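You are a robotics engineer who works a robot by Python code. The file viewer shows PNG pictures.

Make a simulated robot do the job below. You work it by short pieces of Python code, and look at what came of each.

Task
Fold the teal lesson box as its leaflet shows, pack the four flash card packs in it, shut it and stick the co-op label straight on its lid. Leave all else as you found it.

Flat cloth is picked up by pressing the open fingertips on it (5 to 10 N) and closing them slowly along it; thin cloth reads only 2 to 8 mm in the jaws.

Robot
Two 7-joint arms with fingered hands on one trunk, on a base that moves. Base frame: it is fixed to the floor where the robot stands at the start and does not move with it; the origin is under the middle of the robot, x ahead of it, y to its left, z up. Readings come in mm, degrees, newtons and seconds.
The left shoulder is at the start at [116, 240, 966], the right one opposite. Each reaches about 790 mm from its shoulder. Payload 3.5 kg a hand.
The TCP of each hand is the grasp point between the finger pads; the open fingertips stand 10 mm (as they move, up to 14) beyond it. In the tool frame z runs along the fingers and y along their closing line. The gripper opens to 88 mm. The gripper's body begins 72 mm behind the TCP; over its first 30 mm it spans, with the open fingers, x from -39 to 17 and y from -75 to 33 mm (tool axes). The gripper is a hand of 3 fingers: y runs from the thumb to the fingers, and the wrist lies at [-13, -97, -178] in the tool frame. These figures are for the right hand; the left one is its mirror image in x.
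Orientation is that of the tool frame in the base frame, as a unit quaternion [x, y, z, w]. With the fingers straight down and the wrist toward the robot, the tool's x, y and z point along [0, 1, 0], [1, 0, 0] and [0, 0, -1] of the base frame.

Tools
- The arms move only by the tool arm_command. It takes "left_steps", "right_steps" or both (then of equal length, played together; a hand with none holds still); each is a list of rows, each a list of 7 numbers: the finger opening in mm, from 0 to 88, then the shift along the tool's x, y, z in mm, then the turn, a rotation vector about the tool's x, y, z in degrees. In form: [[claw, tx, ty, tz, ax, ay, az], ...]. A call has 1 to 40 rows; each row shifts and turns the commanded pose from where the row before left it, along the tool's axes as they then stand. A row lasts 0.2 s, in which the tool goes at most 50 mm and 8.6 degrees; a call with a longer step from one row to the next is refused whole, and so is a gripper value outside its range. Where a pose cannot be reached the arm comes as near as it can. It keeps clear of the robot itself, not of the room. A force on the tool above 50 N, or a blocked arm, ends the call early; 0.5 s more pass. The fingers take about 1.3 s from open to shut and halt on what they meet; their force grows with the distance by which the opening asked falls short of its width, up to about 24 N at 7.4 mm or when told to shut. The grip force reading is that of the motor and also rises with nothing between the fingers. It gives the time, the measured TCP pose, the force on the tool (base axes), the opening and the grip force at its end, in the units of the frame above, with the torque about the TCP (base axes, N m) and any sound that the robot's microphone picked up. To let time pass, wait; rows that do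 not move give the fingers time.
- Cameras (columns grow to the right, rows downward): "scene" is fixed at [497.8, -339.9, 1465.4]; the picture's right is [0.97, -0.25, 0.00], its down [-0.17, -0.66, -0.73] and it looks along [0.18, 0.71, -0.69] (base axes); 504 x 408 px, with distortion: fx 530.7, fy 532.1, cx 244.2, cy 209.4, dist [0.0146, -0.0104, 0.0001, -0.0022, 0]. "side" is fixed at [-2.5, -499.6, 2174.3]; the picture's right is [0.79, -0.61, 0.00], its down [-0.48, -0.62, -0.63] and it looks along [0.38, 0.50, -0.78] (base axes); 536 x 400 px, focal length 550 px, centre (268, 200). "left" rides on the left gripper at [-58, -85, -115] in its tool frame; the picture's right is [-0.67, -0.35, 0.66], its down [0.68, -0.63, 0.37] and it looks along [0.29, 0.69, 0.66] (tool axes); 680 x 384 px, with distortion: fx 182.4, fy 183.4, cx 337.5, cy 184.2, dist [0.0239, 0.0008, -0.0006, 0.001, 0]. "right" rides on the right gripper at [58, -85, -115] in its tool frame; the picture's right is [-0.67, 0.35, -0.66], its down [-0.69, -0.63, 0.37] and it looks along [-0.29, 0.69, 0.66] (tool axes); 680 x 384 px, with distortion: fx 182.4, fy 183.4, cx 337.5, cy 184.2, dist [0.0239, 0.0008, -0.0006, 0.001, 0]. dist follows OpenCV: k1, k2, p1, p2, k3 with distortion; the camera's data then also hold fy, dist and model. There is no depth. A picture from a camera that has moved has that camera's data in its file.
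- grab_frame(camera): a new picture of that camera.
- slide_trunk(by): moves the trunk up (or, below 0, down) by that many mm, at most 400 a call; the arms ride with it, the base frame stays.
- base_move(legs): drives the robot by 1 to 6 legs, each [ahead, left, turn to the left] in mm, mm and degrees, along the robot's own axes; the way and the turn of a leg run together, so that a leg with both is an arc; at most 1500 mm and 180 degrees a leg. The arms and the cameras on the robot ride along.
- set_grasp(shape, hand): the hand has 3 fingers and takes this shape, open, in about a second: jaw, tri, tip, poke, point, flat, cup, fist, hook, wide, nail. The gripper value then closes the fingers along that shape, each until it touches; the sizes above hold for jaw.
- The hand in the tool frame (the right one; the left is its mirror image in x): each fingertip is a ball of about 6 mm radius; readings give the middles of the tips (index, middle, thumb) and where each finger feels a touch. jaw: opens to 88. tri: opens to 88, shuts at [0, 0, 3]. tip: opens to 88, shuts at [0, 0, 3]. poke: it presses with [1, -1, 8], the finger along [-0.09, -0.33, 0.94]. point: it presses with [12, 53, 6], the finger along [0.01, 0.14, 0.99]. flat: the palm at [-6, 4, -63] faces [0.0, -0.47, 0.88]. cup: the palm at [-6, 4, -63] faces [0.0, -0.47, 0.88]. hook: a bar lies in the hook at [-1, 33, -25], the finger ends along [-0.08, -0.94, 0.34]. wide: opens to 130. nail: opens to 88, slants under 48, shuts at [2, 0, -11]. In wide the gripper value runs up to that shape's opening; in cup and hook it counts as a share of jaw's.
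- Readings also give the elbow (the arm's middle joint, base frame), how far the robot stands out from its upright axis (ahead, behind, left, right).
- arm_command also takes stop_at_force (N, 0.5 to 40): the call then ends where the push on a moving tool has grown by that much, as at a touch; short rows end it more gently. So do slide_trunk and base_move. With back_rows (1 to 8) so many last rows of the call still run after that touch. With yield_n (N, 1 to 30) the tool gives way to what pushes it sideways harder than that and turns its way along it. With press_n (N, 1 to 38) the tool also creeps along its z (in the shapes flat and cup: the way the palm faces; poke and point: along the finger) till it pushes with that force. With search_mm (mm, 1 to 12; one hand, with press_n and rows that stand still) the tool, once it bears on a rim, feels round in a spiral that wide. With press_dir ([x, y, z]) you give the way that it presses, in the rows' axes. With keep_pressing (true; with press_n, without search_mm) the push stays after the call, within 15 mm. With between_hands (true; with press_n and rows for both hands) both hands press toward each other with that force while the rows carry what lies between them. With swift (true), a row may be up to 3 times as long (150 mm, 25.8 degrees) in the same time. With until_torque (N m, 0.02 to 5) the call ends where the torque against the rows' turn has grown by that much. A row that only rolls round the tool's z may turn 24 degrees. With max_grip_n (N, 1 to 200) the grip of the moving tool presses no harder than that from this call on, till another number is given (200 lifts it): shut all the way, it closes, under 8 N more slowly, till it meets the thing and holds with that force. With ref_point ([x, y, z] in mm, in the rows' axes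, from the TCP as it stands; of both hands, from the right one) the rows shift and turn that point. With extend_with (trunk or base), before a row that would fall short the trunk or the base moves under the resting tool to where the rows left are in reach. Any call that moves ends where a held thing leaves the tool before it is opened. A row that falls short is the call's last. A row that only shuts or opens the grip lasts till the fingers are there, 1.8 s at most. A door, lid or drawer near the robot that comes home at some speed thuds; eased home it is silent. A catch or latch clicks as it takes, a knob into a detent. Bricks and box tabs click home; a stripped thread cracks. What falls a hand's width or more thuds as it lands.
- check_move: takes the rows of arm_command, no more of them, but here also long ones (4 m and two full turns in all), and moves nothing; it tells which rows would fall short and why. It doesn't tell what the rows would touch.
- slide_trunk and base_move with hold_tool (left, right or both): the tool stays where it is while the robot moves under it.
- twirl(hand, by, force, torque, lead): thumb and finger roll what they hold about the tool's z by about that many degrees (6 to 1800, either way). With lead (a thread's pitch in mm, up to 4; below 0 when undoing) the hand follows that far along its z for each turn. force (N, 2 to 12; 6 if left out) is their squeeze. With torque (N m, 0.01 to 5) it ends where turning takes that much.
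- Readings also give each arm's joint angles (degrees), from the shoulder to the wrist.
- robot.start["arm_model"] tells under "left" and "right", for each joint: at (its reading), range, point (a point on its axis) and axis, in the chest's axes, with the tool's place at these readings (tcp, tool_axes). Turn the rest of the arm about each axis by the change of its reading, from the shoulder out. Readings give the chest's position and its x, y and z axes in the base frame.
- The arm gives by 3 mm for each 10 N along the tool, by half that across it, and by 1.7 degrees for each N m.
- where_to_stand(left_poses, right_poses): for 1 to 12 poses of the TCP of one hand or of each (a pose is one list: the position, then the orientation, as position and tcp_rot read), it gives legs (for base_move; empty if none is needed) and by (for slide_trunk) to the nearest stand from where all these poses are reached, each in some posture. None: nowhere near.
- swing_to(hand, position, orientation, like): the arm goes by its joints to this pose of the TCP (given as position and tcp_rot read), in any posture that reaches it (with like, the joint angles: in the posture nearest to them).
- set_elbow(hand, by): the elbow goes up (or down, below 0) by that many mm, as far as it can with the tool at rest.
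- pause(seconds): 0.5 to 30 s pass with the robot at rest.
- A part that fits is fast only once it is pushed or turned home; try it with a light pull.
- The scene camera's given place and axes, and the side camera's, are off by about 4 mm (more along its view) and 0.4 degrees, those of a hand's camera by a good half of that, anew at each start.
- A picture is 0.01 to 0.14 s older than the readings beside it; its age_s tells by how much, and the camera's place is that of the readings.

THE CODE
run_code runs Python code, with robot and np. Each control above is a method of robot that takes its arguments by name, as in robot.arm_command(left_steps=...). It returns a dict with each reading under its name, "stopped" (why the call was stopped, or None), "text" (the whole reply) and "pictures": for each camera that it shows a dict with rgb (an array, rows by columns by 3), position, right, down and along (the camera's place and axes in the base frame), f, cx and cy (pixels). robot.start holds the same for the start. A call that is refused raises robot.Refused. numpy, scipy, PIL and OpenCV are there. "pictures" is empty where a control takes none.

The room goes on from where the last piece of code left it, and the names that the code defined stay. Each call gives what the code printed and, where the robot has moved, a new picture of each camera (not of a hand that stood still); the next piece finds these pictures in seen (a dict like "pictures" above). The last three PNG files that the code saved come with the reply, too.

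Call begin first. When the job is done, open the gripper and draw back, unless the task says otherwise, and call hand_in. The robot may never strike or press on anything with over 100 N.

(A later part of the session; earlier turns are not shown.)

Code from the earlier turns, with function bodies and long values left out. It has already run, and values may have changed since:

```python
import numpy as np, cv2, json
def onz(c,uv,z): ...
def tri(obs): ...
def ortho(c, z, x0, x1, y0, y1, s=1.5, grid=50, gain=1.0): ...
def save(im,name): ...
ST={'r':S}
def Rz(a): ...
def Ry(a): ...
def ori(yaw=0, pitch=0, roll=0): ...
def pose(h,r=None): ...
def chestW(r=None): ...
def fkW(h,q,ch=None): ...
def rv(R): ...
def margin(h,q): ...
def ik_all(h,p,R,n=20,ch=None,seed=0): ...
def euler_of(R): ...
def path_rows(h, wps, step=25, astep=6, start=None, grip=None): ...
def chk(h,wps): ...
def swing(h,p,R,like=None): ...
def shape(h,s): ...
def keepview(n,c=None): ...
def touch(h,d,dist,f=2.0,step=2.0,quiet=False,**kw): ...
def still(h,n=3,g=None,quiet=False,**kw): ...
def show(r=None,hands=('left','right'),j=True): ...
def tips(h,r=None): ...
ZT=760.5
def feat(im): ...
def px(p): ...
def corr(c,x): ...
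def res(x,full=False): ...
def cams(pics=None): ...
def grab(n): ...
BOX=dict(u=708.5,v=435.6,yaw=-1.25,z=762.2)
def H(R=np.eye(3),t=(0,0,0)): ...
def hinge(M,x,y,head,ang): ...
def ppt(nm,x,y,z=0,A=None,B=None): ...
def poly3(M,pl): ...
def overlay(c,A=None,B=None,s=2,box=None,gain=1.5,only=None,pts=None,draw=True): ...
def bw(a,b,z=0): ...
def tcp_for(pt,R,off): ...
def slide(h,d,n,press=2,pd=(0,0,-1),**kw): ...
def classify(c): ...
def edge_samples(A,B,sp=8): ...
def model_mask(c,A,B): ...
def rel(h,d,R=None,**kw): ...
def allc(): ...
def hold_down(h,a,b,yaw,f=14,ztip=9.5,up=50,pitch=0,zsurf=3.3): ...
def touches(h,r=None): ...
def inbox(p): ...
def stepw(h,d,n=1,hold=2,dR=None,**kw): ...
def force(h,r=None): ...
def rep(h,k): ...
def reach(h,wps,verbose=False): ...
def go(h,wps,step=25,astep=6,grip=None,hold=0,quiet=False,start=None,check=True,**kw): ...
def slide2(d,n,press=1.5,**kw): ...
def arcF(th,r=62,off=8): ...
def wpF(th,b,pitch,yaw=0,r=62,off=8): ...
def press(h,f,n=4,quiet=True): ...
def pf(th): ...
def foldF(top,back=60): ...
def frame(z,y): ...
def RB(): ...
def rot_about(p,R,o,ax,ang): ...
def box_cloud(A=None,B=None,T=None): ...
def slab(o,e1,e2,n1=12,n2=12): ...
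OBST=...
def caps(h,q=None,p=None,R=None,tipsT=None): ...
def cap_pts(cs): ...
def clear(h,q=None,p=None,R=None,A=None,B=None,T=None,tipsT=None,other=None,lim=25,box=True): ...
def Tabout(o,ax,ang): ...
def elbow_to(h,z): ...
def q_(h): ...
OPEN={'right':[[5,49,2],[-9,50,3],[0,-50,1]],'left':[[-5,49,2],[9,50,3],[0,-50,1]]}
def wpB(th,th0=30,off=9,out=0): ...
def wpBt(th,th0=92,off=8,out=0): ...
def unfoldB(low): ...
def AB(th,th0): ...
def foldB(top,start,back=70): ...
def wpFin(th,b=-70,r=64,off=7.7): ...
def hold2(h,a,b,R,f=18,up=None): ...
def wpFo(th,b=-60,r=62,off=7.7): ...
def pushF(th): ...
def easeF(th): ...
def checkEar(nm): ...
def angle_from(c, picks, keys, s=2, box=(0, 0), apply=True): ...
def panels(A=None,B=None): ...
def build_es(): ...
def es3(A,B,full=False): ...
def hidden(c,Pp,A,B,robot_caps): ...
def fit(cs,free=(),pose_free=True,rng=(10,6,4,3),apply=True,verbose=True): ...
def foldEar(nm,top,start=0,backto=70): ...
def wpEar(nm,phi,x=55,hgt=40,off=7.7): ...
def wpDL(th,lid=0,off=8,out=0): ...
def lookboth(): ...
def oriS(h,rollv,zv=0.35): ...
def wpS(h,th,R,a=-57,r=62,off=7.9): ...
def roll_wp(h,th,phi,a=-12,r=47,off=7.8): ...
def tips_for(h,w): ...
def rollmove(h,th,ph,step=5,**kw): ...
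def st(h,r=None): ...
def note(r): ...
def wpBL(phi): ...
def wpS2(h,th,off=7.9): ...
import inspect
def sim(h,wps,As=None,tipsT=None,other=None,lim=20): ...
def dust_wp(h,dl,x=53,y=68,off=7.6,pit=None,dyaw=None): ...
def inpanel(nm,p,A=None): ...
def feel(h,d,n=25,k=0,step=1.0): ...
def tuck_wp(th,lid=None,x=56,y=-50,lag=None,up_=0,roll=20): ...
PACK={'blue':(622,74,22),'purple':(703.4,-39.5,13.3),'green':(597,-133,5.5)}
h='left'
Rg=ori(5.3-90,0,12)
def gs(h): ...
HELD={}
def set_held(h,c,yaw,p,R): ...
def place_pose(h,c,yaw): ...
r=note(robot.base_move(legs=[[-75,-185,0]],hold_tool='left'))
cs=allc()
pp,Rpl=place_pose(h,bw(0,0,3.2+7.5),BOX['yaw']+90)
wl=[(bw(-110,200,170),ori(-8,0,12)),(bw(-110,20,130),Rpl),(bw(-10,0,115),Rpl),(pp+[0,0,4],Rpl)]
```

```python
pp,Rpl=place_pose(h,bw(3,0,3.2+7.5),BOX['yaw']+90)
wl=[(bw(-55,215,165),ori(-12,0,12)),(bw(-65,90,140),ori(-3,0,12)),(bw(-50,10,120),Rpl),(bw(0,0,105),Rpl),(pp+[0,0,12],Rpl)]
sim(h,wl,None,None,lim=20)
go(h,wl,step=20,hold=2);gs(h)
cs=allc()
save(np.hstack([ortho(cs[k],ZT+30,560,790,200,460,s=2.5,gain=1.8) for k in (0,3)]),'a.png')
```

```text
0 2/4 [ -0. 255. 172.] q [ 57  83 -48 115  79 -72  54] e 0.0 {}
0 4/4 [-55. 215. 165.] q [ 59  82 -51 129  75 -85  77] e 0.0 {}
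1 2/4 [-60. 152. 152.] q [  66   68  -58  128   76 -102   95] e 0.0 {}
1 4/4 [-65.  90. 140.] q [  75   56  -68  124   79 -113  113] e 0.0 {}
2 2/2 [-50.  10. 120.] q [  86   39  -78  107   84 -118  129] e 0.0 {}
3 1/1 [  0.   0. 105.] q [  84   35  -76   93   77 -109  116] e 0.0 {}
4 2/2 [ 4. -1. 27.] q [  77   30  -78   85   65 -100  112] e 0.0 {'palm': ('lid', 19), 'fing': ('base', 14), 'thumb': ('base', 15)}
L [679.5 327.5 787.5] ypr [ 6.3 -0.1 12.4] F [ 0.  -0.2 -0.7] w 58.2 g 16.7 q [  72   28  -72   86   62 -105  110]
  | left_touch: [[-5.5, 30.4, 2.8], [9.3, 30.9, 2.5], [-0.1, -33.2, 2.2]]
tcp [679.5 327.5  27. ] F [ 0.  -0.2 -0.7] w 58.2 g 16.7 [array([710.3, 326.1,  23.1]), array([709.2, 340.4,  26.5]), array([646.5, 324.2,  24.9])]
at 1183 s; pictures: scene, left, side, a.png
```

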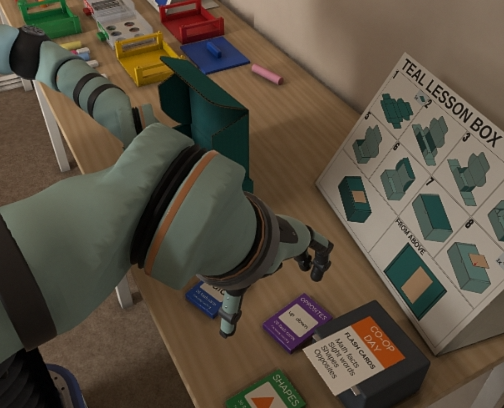

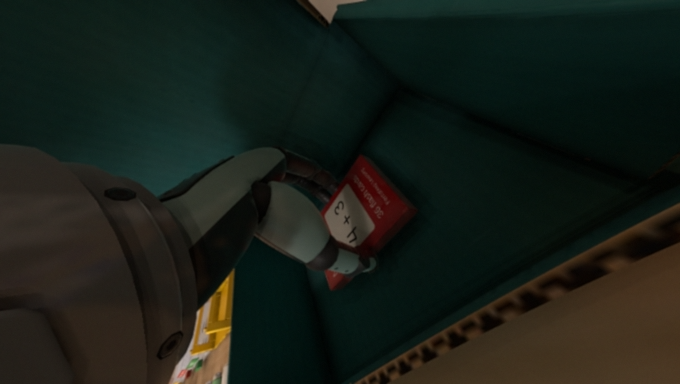

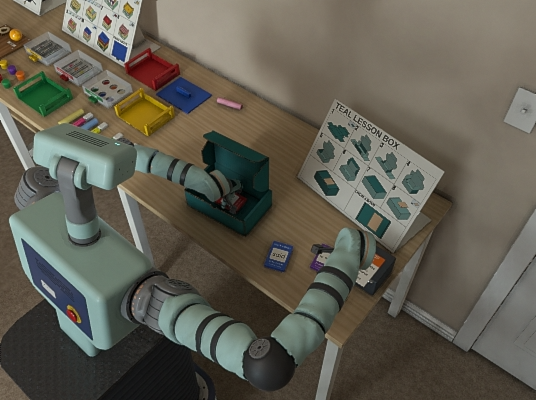

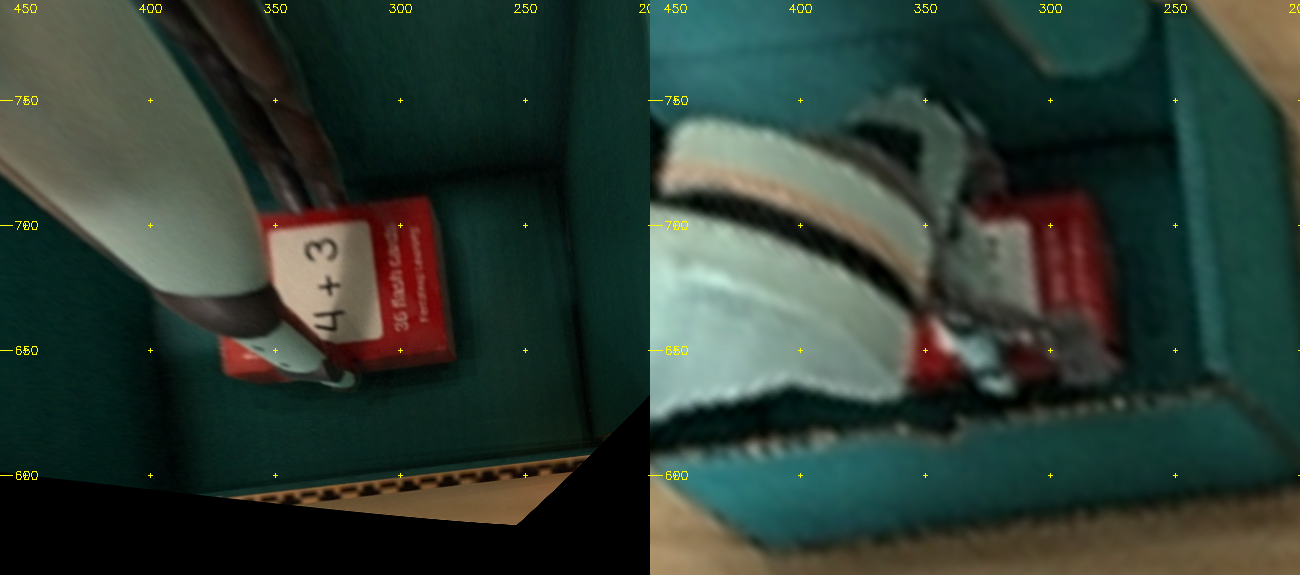

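```python
touch(h,(0,0,-1),15,1.5,1.0,quiet=True);gs(h)
still(h,3,g=73,quiet=True);gs(h)
p,R=pose(h)
go(h,[(p+[0,0,40],R),(bw(-15,0,110),R),(bw(-60,60,140),ori(-3,0,8)),(bw(-60,215,175),ori(-15,0,5)),(bw(-40,270,220),ori(-25,5,0))],step=20,quiet=True,hold=1)
go('right',[(np.array([600,-60,ZT+200.]),ori(10,0))],quiet=True,hold=2)
cs=allc()
save(np.hstack([ortho(cs[k],ZT+18,560,790,200,460,s=2.5,gain=1.8) for k in (0,3)]),'a.png');print(q_('right'))
```

```text
tcp [679.8 327.4  14.2] F [-0.2 -0.1 -0.3] w 57.0 g 13.6 [array([711.8, 326.5,  10. ]), array([709.5, 340.7,  12.7]), array([646.4, 324.7,  11.2])] stopped in row 14 (left hand): the force on the tool changed by as much as was asked; the commanded pose now lies on the row's line, as far along as the tool got
tcp [679.8 327.4  14.3] F [0.2 0.2 0. ] w 72.5 g 0.0 [None, None, None] 
[ 50.2  93.8 -39.3 121.7  89.5 -65.3  58.6]
at 1199 s; pictures: scene, right, left, side, a.png
```

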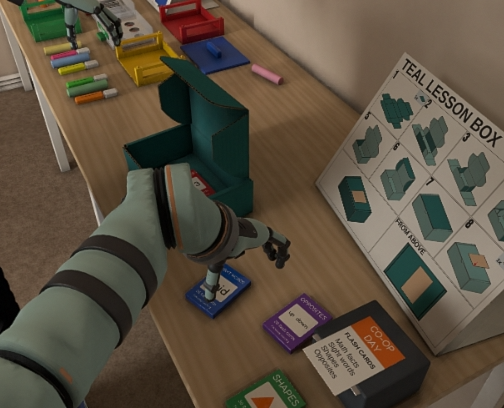

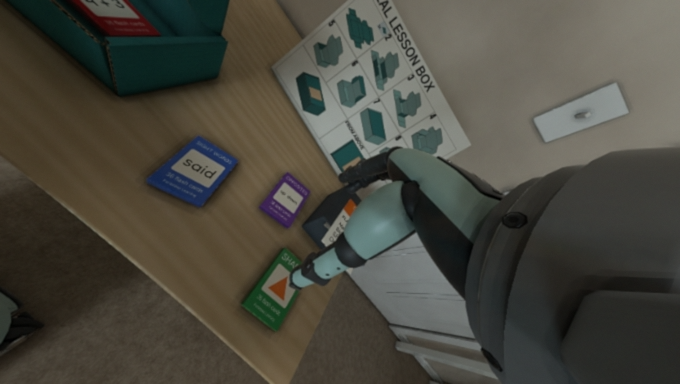

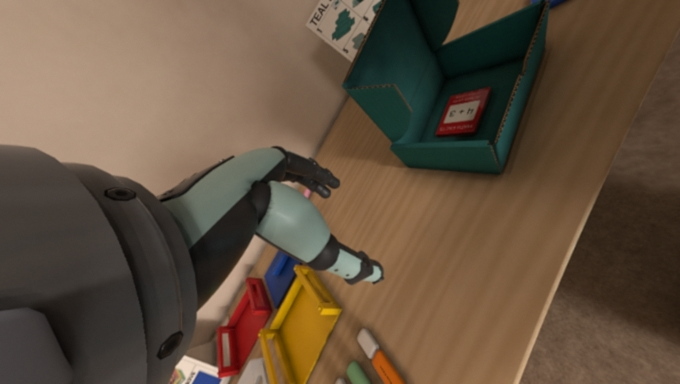

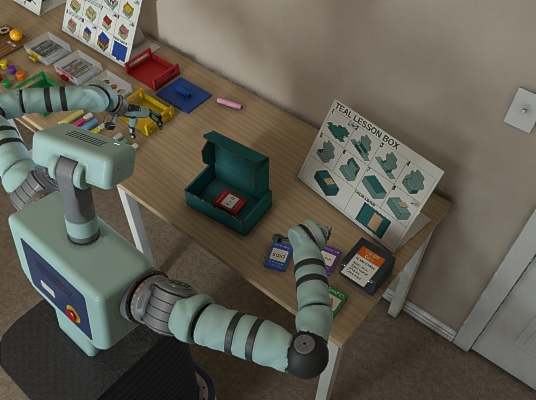

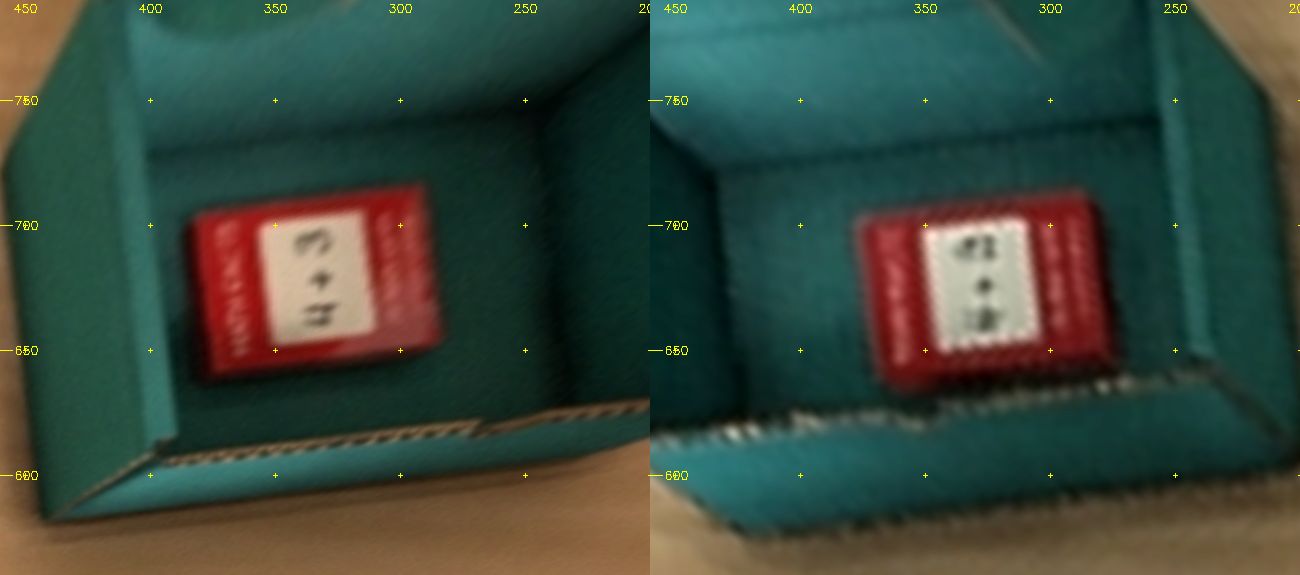

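```python
h='right'
for nm in ('blue','purple','green'):
    u,v,yw=PACK[nm]
    for dy,roll in ((90,-5),(90,-15),(-90,0)):
        Rg=ori(yw+dy,0,roll)
        wl=[(np.array([u-20,v,ZT+170.]),ori(10+(yw+dy-10)/2,0,roll/2)),(np.array([u,v,ZT+80]),Rg),(np.array([u,v,ZT+11]),Rg)]
        e,q=reach(h,wl);print(nm,dy,roll,round(e,1),q.round(),'elbow',fkW(h,q)[2][3].round(),clear(h,q,*wl[-1],tipsT=OPEN[h],lim=30))
```

```text
blue 90 -5 0.0 [ 52.  44. -40.  75. 124. -96. -59.] elbow [ 396. -137.  973.] {'fing_table': 3, 'thumb_table': 3}
blue 90 -15 0.0 [ 46.  48. -39.  83. 119. -84. -67.] elbow [ 372. -160.  968.] {'fing_table': 2, 'thumb_table': 3}
blue -90 0 8.7 [ 117.   21. -145.   91.  112.  -62.  170.] elbow [ 488.   61. 1204.] {'fing_table': 2, 'thumb_table': 3}
purple 90 -5 0.0 [  64.   36.  -24.   29.  120. -111.  -76.] elbow [ 445.  -89. 1007.] {'wrist': ('dispenser', 24), 'flange': ('dispenser', 15), 'palm': ('dispenser', -5), 'cam': ('dispenser', 24), 'fing_table': 3, 'thumb': ('dispenser', -11), 'thumb_table': 3}
purple 90 -15 0.0 [  54.   41.  -24.   48.  121. -100.  -80.] elbow [ 408. -128.  980.] {'wrist': ('dispenser', 22), 'flange': ('dispenser', 13), 'palm': ('dispenser', -8), 'fing_table': 2, 'thumb': ('dispenser', -10), 'thumb_table': 3}
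purple -90 0 0.0 [  73.   45.  -78.   72.   85. -111.  160.] elbow [ 451. -108. 1048.] {'palm': ('dispenser', -13), 'fing': ('dispenser', -5), 'fing_table': 2, 'thumb_table': 3}
green 90 -5 0.0 [  35.   59.  -21.   68.  132. -102.  -67.] elbow [ 319. -213.  985.] {'fing_table': 3, 'thumb_table': 3}
green 90 -15 0.0 [ 28.  61. -18.  76. 129. -90. -77.] elbow [ 288. -227.  983.] {'fing_table': 2, 'thumb_table': 3}
green -90 0 5.9 [ 108.   53. -145.   96.   97.  -66.  170.] elbow [ 455. -112. 1200.] {'fing_table': 2, 'thumb_table': 3}
at 1199 s; pictures: none, as the robot has not moved
```

```python
def hover(nm,roll=-10,z=75,g=74):
    u,v,yw=PACK[nm];Rg=ori(yw+90,0,roll)
    go('right',[(np.array([u-20,v,ZT+170.]),ori(10+(yw+80)/2,0,roll/2)),(np.array([u,v,ZT+z]),Rg)],grip=g,hold=2)
    c=grab('right');save(ortho(c,ZT+13,u-80,u+80,v-80,v+80,s=4,grid=20,gain=1.4),'a.png');return c
c=hover('blue')
```

```text
R [621.6  75.7 834.5] ypr [112.3   0.1 -10.1] F [-0.1  0.  -0.2] w 73.3 g 0.0 q [ 55  54 -44  88 129 -89 -57]
at 1205 s; pictures: scene, right, side, a.png
```

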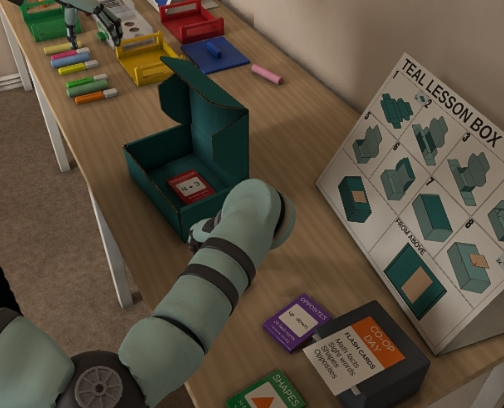

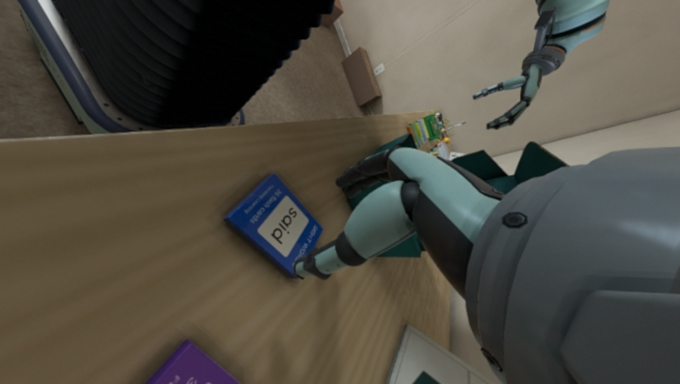

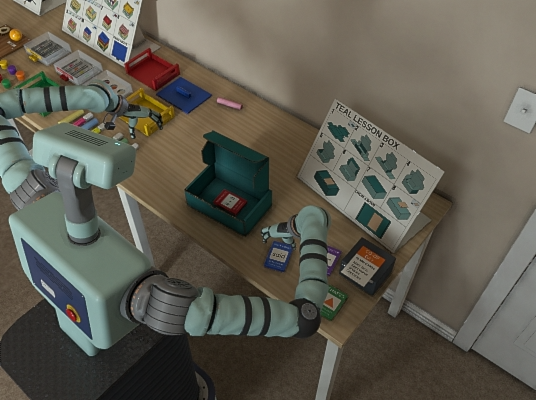

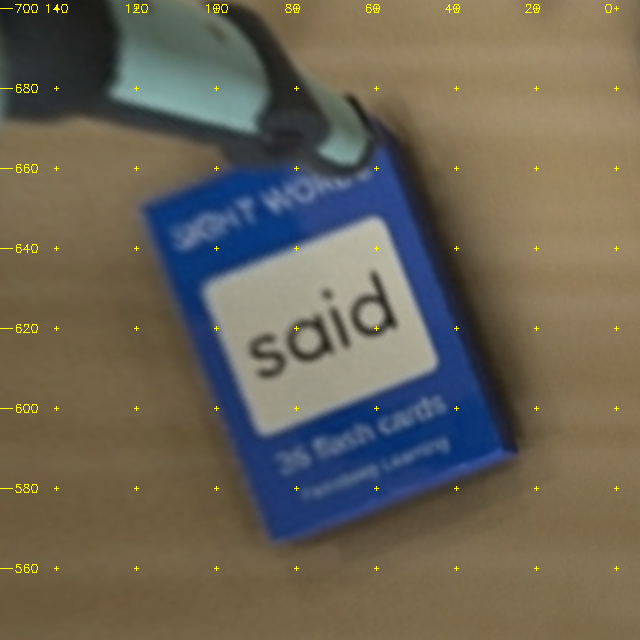

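```python
def pick(nm,roll=-10,z=11.3,du=0,g=53):
    h='right';u,v,yw=PACK[nm];Rg=ori(yw+90,0,roll);p=np.array([u,v,ZT])+Rz(yw)@np.array([du,0,0])
    go(h,[(p+[0,0,32],Rg)],step=12,quiet=True,hold=1)
    r=go(h,[(p+[0,0,z],Rg)],step=4,stop_at_force=3,hold=2,quiet=True);gs(h);print((tips(h)-[0,0,ZT]).round(1))
    if r['stopped'] or any(t is not None for t in touches(h)): print('CONTACT');return False
    still(h,3,g=g,quiet=True);gs(h)
    pt,R=pose(h);tc=[t for t in touches(h)]
    c=np.array([u,v,ZT+6.5]);n=Rz(yw)[:,1]
    if all(t is not None for t in tc): c=c+n*(((tc[0]+tc[1])/2+tc[2])/2-c)@n if False else c+n*float((((tc[0]+tc[1])/2+tc[2])/2-c)@n)
    set_held(h,c,yw,pt,R)
    rel(h,(0,0,30),step=6,quiet=True,hold=3);gs(h);print([l for l in ST['r']['text'].split('\n') if h+'_mean' in l]);return True
PACK['blue']=(620.1,73.9,21.3)
pick('blue')
```

```text
tcp [619.5  72.5  12.2] F [ 0.6 -0.1 -0.4] w 73.3 g 0.0 [None, None, None] 
[[600.1 111.1   8.4]
 [613.1 115.7  11.4]
 [635.8  32.8  11.6]]
tcp [619.7  72.4  12.4] F [0.3 0.  0.1] w 58.0 g 18.3 [array([604.6,  99.4,   8.9]), array([617.3, 104.7,  10.9]), array([631.7,  41.6,  10.4])] 
tcp [619.2  72.1  42.2] F [-0.1  0.1 -0.4] w 57.5 g 14.4 [array([603.8,  99.5,  38.7]), array([617.3, 104.5,  40.9]), array([631.2,  40.7,  39.5])] 
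['right_mean force: [-0.16, 0.1, -0.45]']
at 1212 s; pictures: scene, right, side
```

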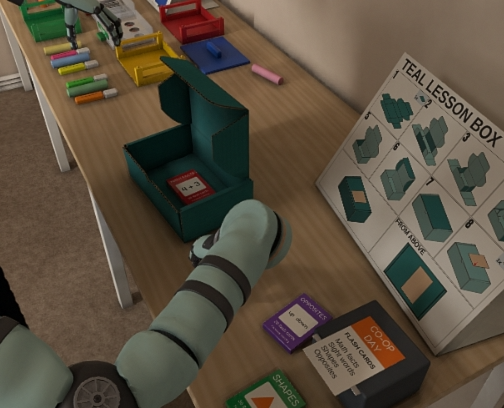

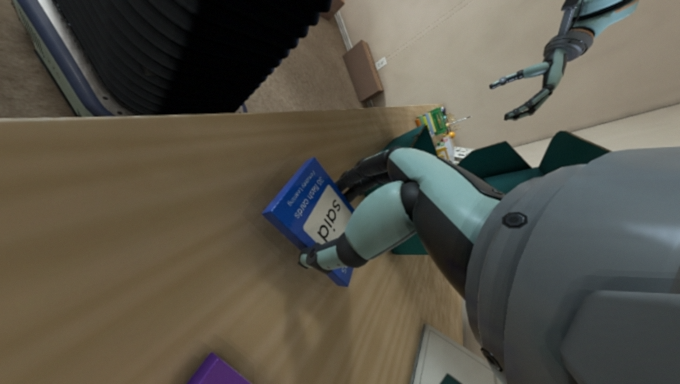

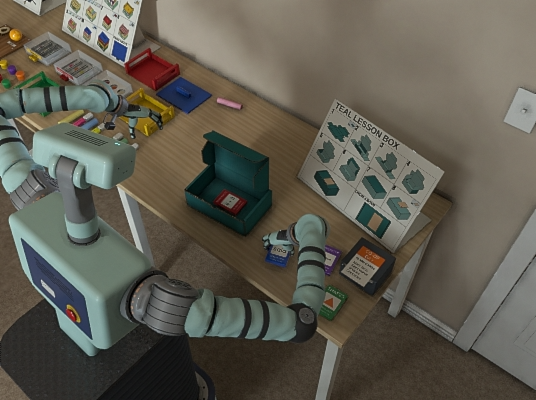

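```python
STK=np.array([678.3,328.7,0])
def carry(ztop,do=True):
    h='right';pp,Rpl=place_pose(h,STK+[0,0,ZT+ztop+6.5],BOX['yaw']-90);p,R=pose(h);y0=euler_of(R)[0];ro=euler_of(R)[2]
    zc=max(115,ztop+45)
    wl=[(np.array([p[0]-5,p[1]+5,ZT+150]),R),(np.array([610,110,ZT+165]),ori(60,0,ro)),(bw(-62,-110,zc+25),ori(22,0,ro)),(bw(-50,-15,zc+5),Rpl),(np.r_[pp[:2],ZT+zc-5],Rpl),(pp+[0,0,10],Rpl)]
    if not do: sim(h,wl,None,None,lim=20,other=caps('left',q_('left'),*pose('left')));return
    go(h,wl,step=22,hold=2);gs(h)
    c=grab('right');save(np.hstack([ortho(c,ZT+z,600,760,250,410,s=3.5,grid=20,gain=2.0) for z in (ztop,ztop+23)]),'a.png')
carry(16.5,False)
```

```text
0 1/3 [ -87. -246.   78.] q [ 54  54 -42  88 128 -90 -55] e 0.0 {}
0 3/3 [ -90. -242.  150.] q [ 59  57 -39  93 134 -96 -45] e 0.0 {}
1 2/5 [ -90. -229.  156.] q [ 56  60 -37 104 118 -82 -25] e 0.0 {}
1 5/5 [ -90. -209.  165.] q [ 59  63 -44 117  91 -74  20] e 0.0 {}
2 1/3 [ -81. -176.  157.] q [ 64  57 -50 118  79 -81  44] e 0.0 {}
2 3/3 [ -62. -110.  140.] q [  75   40  -62  111   72 -103   88] e 0.0 {}
3 1/3 [-58. -78. 133.] q [  78   34  -66  106   73 -107   98] e 0.0 {}
3 3/3 [-50. -15. 120.] q [  86   21  -73   92   76 -113  114] e 0.0 {}
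4 1/1 [  5.   1. 110.] q [  87   14  -71   74   70 -101  100] e 0.0 {'palm': ('lid', 17), 'fing': ('lid', 19)}
5 2/2 [ 5.  1. 39.] q [ 81  10 -75  67  61 -92  97] e 0.0 {'palm': ('lid', 17), 'fing': ('B', 19)}
at 1212 s; pictures: none, as the robot has not moved
```

```python
carry(16.5)
```

```text
R [680.5 330.6 801. ] ypr [  6.9  -0.2 -10. ] F [ 0.2 -0.2 -0.2] w 58.7 g 18.4 q [ 79  10 -72  69  59 -94  97]
  | right_touch: [[4.2, 31.4, 4.6], [-9.6, 30.9, 3.0], [-0.2, -32.9, 2.8]]
tcp [680.5 330.6  40.5] F [ 0.2 -0.2 -0.2] w 58.7 g 18.4 [array([711.3, 337.7,  35.1]), array([712.4, 324.4,  39.1]), array([647.9, 326. ,  37.9])]
at 1220 s; pictures: scene, right, side, a.png
```

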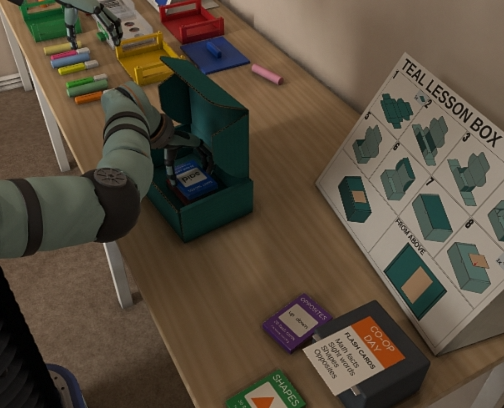

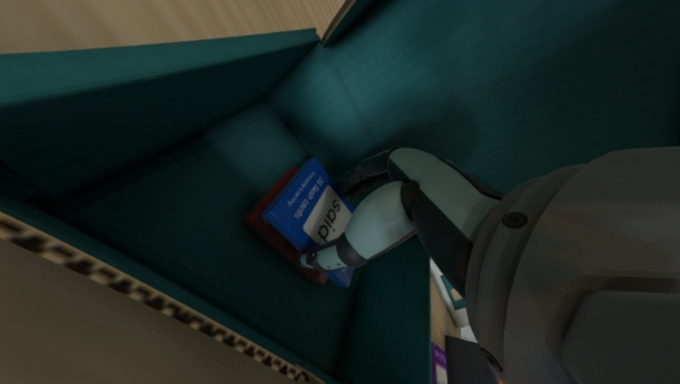

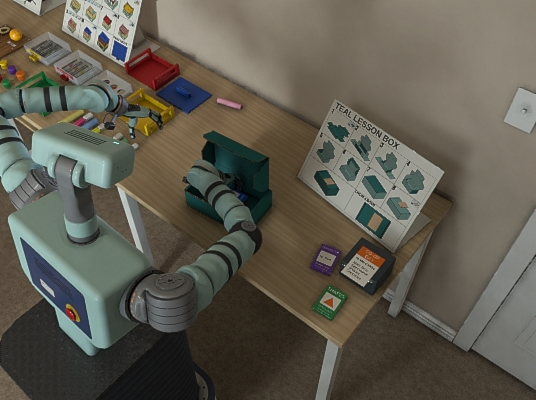

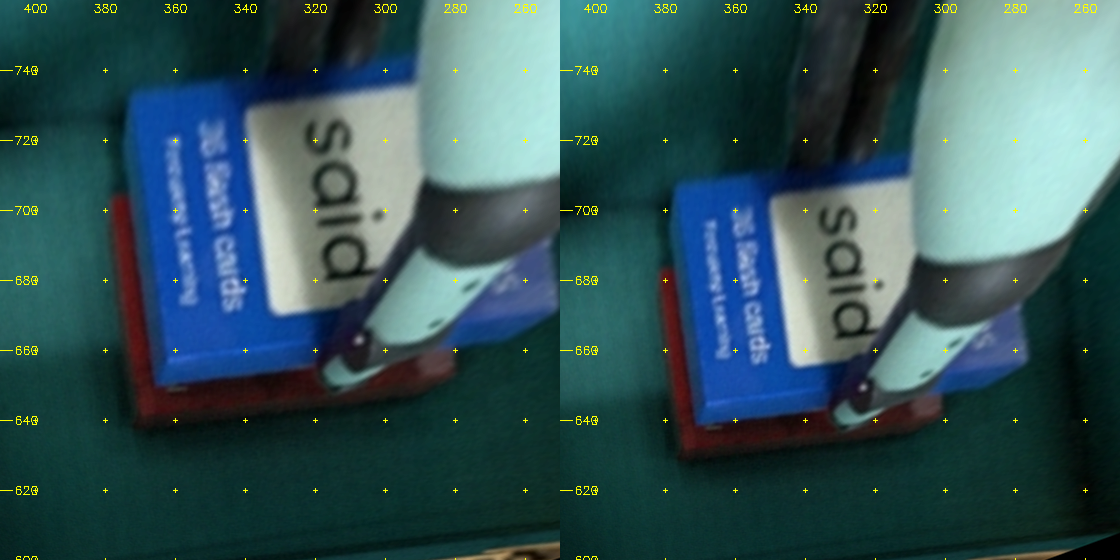

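```python
def drop(ztop):
    h='right';touch(h,(0,0,-1),18,1.5,1.0,quiet=True);gs(h);z=pose(h)[0][2]-ZT;o,Q=HELD[h]
    print('pack bottom at',round((pose(h)[0]+pose(h)[1]@o)[2]-6.5-ZT,1))
    still(h,3,g=74,quiet=True);gs(h);p,R=pose(h);ro=euler_of(R)[2]
    go(h,[(p+[0,0,35],R),(bw(-15,0,120),R),(bw(-55,-60,140),ori(12,0,ro)),(bw(-62,-130,160),ori(22,0,ro)),(np.array([610,60,ZT+175]),ori(40,0,ro/2))],step=22,quiet=True)
rel(h,(-1.5,0,0),quiet=True)
drop(16.5)
c=hover('green')
print(q_('right'))
```

```text
tcp [677.6 332.4  28.2] F [0.1 0.6 0.5] w 57.7 g 16.0 [array([707.6, 340.6,  24.2]), array([710.6, 327.2,  26.5]), array([644.4, 328.3,  25.7])] stopped in row 14 (right hand): the force on the tool changed by as much as was asked; the commanded pose now lies on the row's line, as far along as the tool got
pack bottom at 15.8
tcp [677.6 332.4  28.2] F [-0.  -0.1 -0.1] w 74.1 g 0.1 [None, None, None] 
R [ 597.5 -133.3  833.8] ypr [ 95.7   0.1 -10. ] F [-0.2 -0.1  0. ] w 73.1 g 0.0 q [ 36  72 -27  79 140 -92 -70]
[ 35.9  71.5 -27.2  79.3 140.1 -91.9 -69.6]
at 1234 s; pictures: scene, right, side, a.png
```

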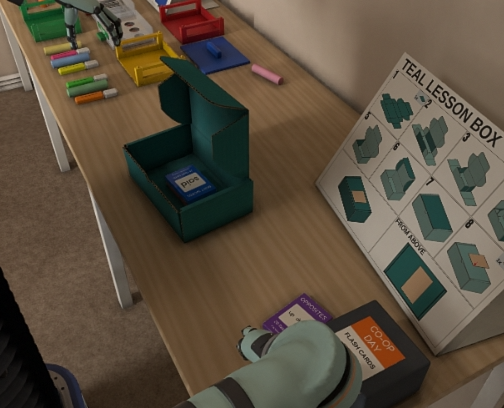

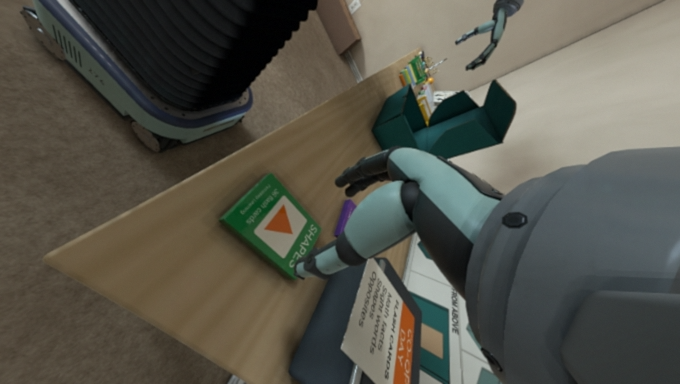

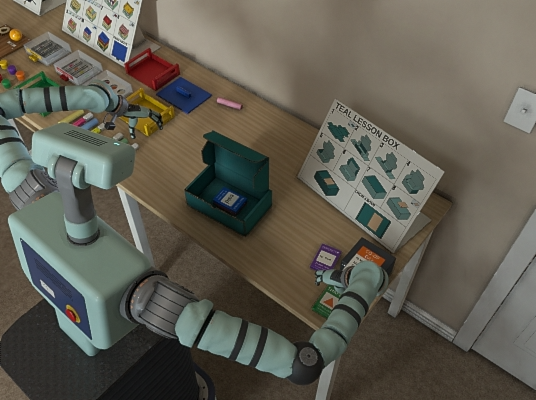

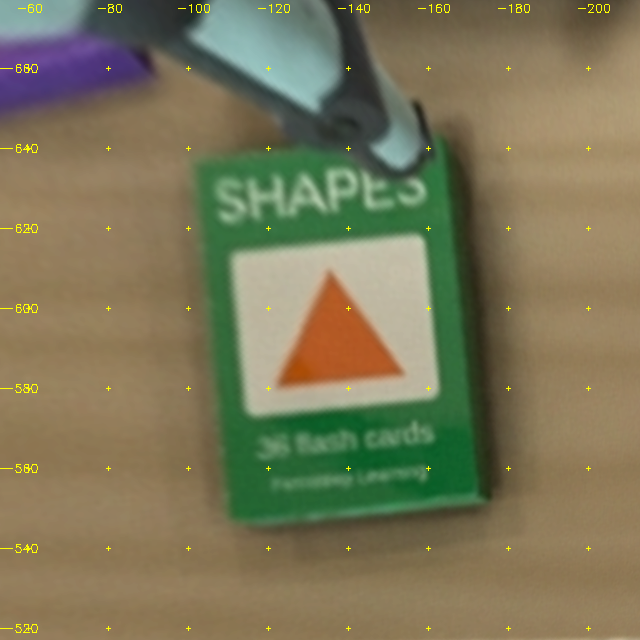

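```python
C_green=c
PACK['green']=(595.5,-137,5.3)
if pick('green',z=10.6):
    carry(29)
```

```text
tcp [ 596.3 -135.3   10.9] F [-0.3  0.1 -0.3] w 73.1 g 0.1 [None, None, None] 
[[ 586.9  -92.3    7.1]
 [ 602.4  -92.     9.6]
 [ 600.6 -178.5    9.1]]
tcp [ 596.3 -135.3   10.9] F [-0.   0.1  0.2] w 58.1 g 17.2 [array([ 589.4, -104.3,    5.8]), array([ 603.4, -103.2,    9.7]), array([ 600.3, -168.7,    7.8])] 
tcp [ 595.1 -135.4   39.4] F [ 0.1  0.1 -0.5] w 58.9 g 19.2 [array([ 587.4, -104.6,   35.5]), array([ 601. , -104.1,   37.8]), array([ 598.2, -167.8,   36.3])] 
['right_mean force: [0.11, 0.12, -0.48]']
R [681.2 328.  811. ] ypr [  6.9  -0.2 -10.4] F [-0.1 -0.4 -0.7] w 58.2 g 17.2 q [ 78  10 -69  70  59 -97  96]
  | right_touch: [[4.7, 31.2, 2.6], [-10.0, 31.5, 2.9], [0.4, -33.0, 2.9]]
tcp [681.2 328.   50.5] F [-0.1 -0.4 -0.7] w 58.2 g 17.2 [array([711.7, 335.9,  47. ]), array([713.7, 321.5,  49.4]), array([648.4, 324. ,  47.7])]
at 1249 s; pictures: scene, right, side, a.png
```

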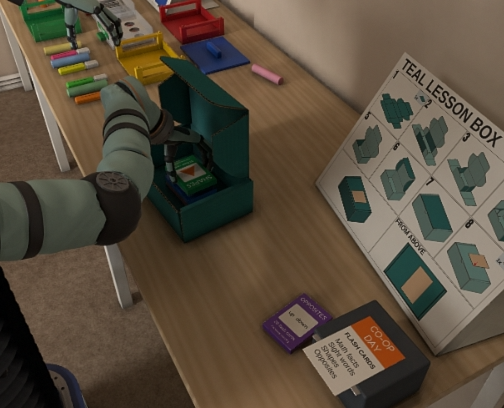

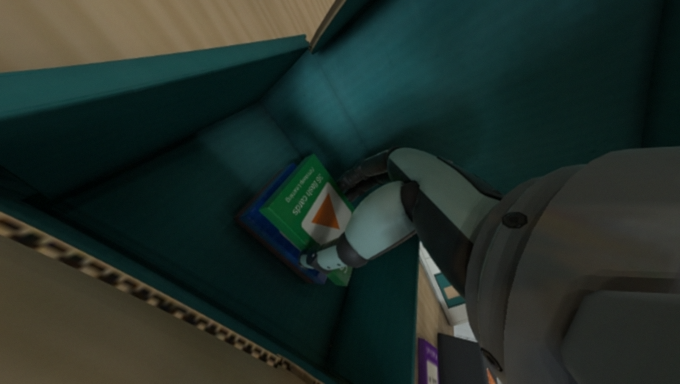

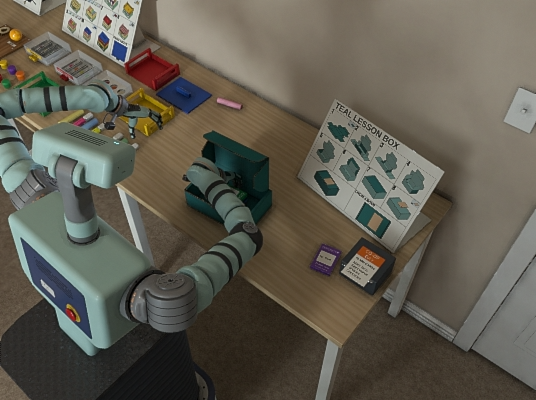

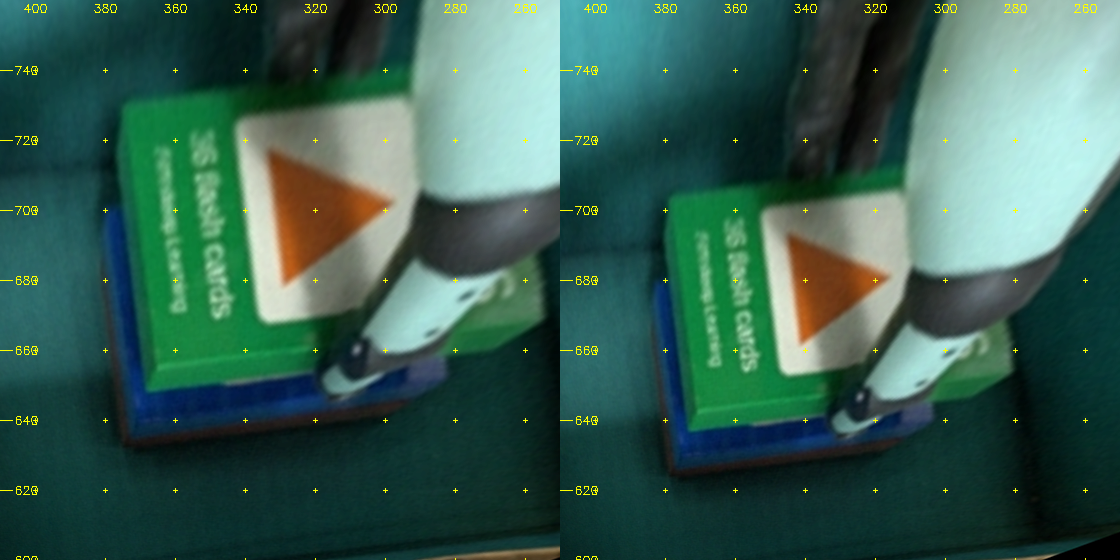

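```python
rel(h,(-2.5,1,0),quiet=True)
drop(29)
go(h,[(np.array([640,-40,ZT+120]),ori(-20,0))],quiet=True,hold=2)
cs=allc();C_d1=cs
save(overlay(cs[1],s=3,box=(160,100,500,384),draw=False,gain=1.5),'a.png');save(overlay(cs[2],s=5,box=(250,270,450,408),draw=False,gain=1.4),'b.png');save(overlay(cs[3],s=8,box=(295,225,410,305),draw=False,gain=1.4),'c.png')
```

```text
tcp [677.5 328.   38.3] F [ 0.2 -0.1  0.9] w 59.3 g 17.5 [array([707.5, 336. ,  34.2]), array([709.7, 321.7,  36.9]), array([644.6, 322.6,  35.6])] stopped in row 15 (right hand): the force on the tool changed by as much as was asked; the commanded pose now lies on the row's line, as far along as the tool got
pack bottom at 27.4
tcp [677.6 327.9  38.2] F [-0.1 -0.   0.1] w 73.8 g 0.1 [None, None, None]
at 1263 s; pictures: scene, right, side, a.png, b.png, c.png
```

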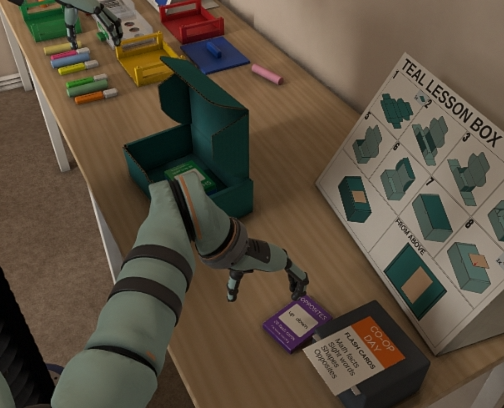

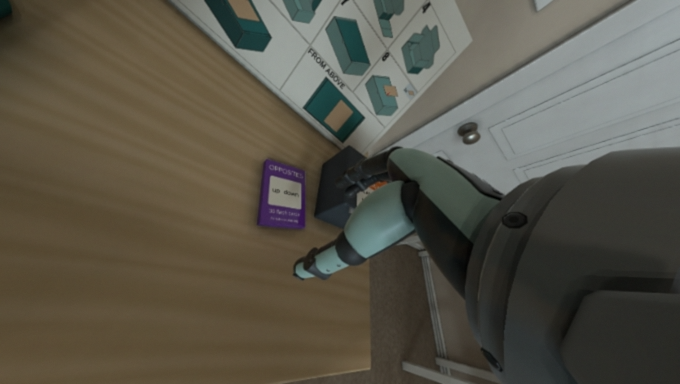

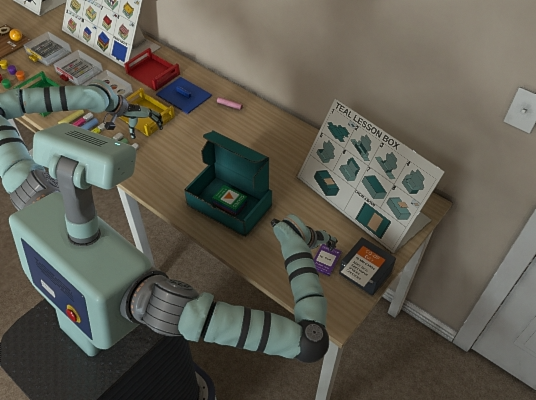

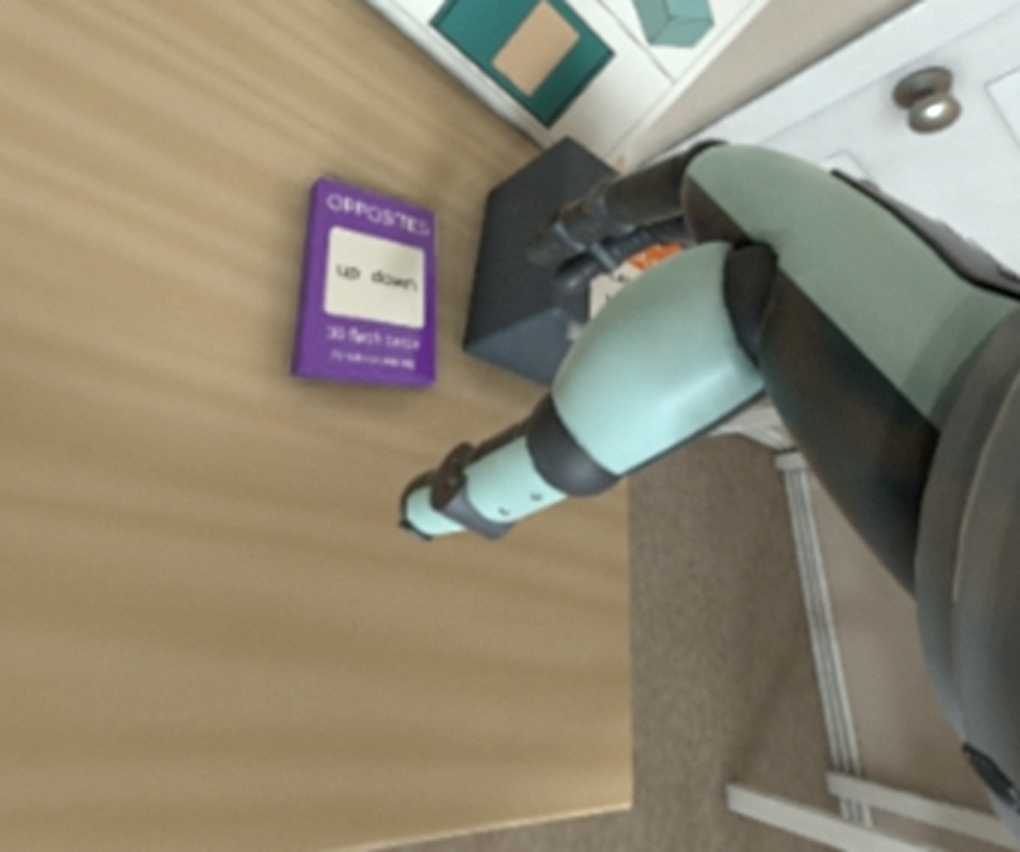

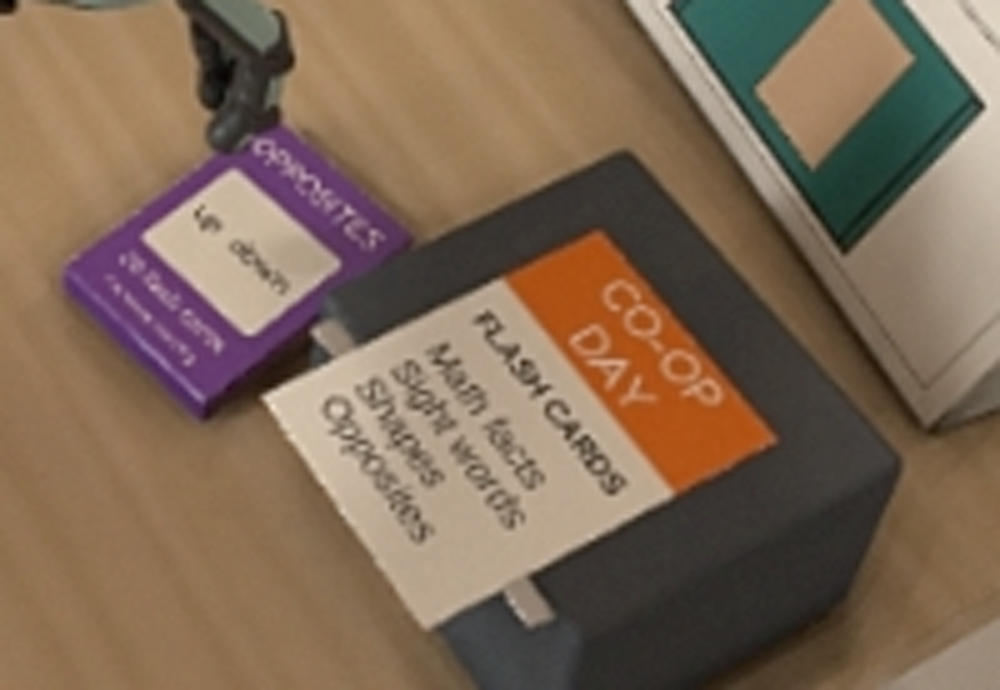

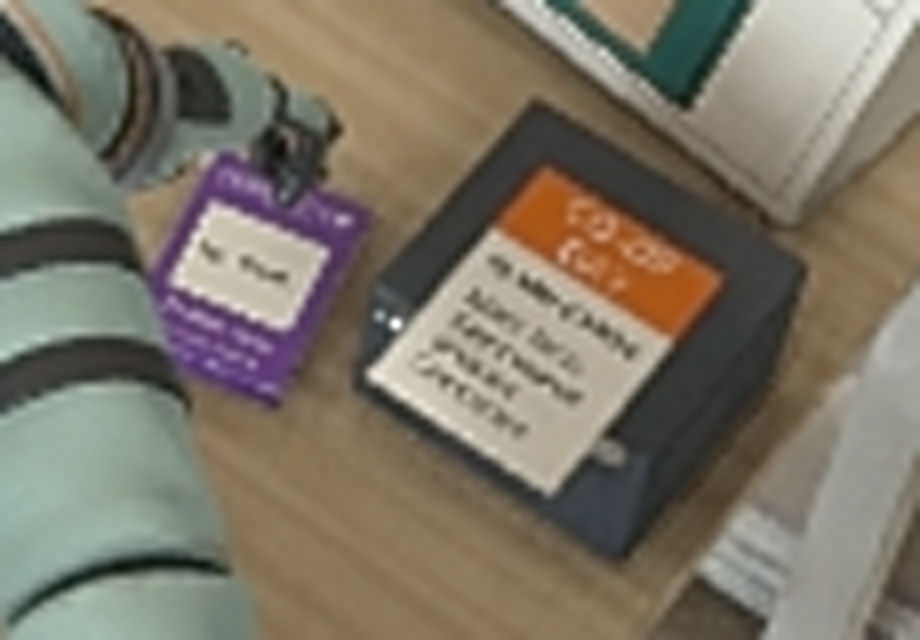

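```python
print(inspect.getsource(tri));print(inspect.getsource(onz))
def px(uv,s,o): return (np.array(uv,float)+.5)/s-.5+np.array(o)
H_,S_,D_=cs[1],cs[2],cs[3]
hh=lambda uv:(H_,px(uv,3,(160,100)));ss=lambda uv:(S_,px(uv,5,(250,270)));dd=lambda uv:(D_,px(uv,8,(295,225)))
print('bottom FL',onz(H_,hh((465,350))[1],ZT),onz(D_,dd((355,385))[1],ZT),'bottom BL',onz(H_,hh((490,195))[1],ZT),'bottom FR',onz(D_,dd((620,560))[1],ZT))
```

```text
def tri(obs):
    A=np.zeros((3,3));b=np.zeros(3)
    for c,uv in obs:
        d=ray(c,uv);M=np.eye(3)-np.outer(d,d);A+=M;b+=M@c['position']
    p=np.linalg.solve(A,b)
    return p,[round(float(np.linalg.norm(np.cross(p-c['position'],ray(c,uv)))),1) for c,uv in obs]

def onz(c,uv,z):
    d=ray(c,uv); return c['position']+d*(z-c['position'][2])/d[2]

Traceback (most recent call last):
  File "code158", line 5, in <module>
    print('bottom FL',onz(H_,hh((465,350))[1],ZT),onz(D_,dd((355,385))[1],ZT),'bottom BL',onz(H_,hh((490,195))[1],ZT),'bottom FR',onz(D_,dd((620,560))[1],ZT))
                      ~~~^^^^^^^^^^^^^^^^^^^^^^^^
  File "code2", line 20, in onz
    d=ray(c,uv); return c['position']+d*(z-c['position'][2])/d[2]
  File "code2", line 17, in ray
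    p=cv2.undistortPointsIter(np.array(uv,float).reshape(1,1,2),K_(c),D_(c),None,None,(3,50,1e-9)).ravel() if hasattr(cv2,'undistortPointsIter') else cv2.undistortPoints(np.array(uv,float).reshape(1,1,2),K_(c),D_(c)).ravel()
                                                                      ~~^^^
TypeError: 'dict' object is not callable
at 1263 s; pictures: none, as the robot has not moved
```

```python
def D_(c): return np.array(c.get('dist',np.zeros(5)),float)
cH,cS,cD=cs[1],cs[2],cs[3]
hh=lambda uv:(cH,px(uv,3,(160,100)));ss=lambda uv:(cS,px(uv,5,(250,270)));dd=lambda uv:(cD,px(uv,8,(295,225)))
print('bottom FL',onz(*hh((465,350)),ZT),onz(*dd((355,385)),ZT),'bottom BL',onz(*hh((490,195)),ZT),'bottom FR',onz(*dd((620,560)),ZT))
print('top BL',tri([hh((570,138)),ss((625,148)),dd((535,98))]))
print('top BR',tri([ss((903,462)),dd((808,270))]))
print('NL',tri([ss((262,398)),dd((367,375)),(C_green,(369,259))]))
print('NR',tri([ss((425,630)),dd((548,495)),(C_green,(341,348))]))
print('FR',tri([ss((778,440)),dd((725,280))]),'FL',tri([ss((598,228)),dd((547,167))]))
save(ortho(cH,ZT+12.5,620,790,-130,40,s=4,grid=20,gain=1.4),'a.png')
```

```text
bottom FL [ 695.5 -100.7  760.5] [695.8 -98.6 760.5] bottom BL [800.7 -98.6 760.5] bottom FR [ 698.1 -215.1  760.5]
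top BL (array([797.8, -96.8, 835.4]), [0.5, 1.0, 0.9])
top BR (array([ 791. , -217.9,  849.5]), [1.4, 1.4])
NL (array([ 660.9, -120.9,  835. ]), [2.3, 1.5, 3.6])
NR (array([ 660.6, -195.8,  836.8]), [1.0, 1.1, 0.1])
FR (array([ 767.1, -198. ,  849.6]), [0.6, 0.6]) FL (array([ 765.7, -122.5,  849.9]), [0.2, 0.2])
at 1263 s; pictures: a.png
```

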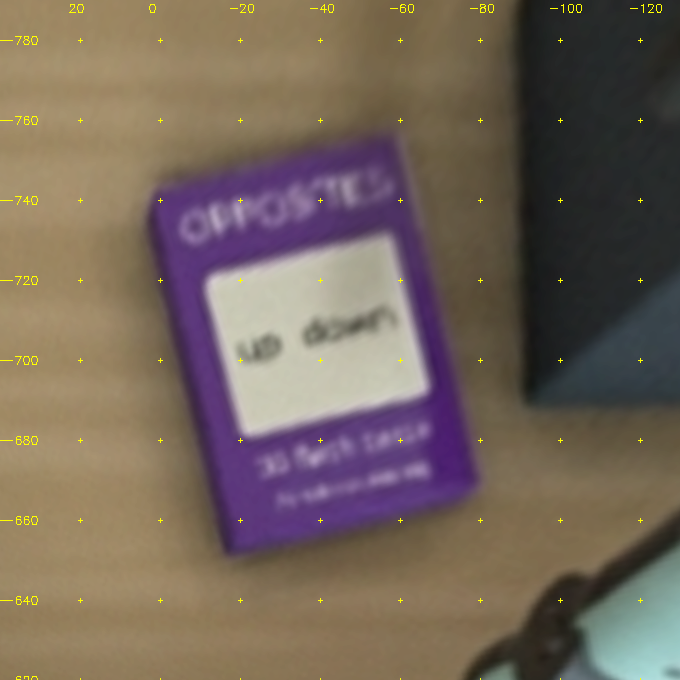

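```python
g_=lambda a,b,n:np.linspace(a,b,n)
top=np.array([(u,v,ZT+75) for u in g_(696,800,14) for v in g_(-217,-99,15)])
sides=np.array([(u,v,ZT+z) for z in g_(0,75,10) for u,v in [(x,-99) for x in g_(696,800,14)]+[(696,y) for y in g_(-217,-99,15)]])
OBST['dispenser']=np.vstack([top,sides]);OBST['label']=np.array([(u,v,ZT+76) for u in g_(661,696,6) for v in g_(-196,-121,10)])
PACK['purple']=(704,-39,13.3)
r=note(robot.slide_trunk(by=-50,hold_tool='both'));print(chestW()[0])
u,v,yw=PACK['purple'];Rg=ori(yw+90,0,-6)
wl=[(np.array([u-20,v,ZT+170.]),ori(10+(yw+80)/2,0,-3)),(np.array([u,v,ZT+75]),Rg),(np.array([u,v,ZT+11]),Rg)]
sim(h,wl,None,None,lim=35)
```

```text
[ 156.2  263.6 1072.8]
0 3/7 [ -60. -364.  142.] q [ 52  79 -30 114  88 -79  56] e 0.0 {}
0 7/7 [ -35. -366.  170.] q [ 59  71 -26  92 122 -87  -4] e 0.0 {}
1 2/4 [ -25. -367.  122.] q [  59   61  -24   78  130 -101  -30] e 0.0 {}
1 4/4 [ -15. -368.   75.] q [  64   51  -26   60  137 -118  -51] e 0.0 {'thumb': ('dispenser', 9)}
2 2/2 [ -15. -368.   11.] q [  60   46  -22   54  128 -115  -59] e 0.0 {'flange': ('dispenser', 29), 'palm': ('dispenser', 23), 'cam': ('label', 22), 'fing_table': 1, 'thumb': ('dispenser', 6), 'thumb_table': 2}
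at 1264 s; pictures: scene, side
```

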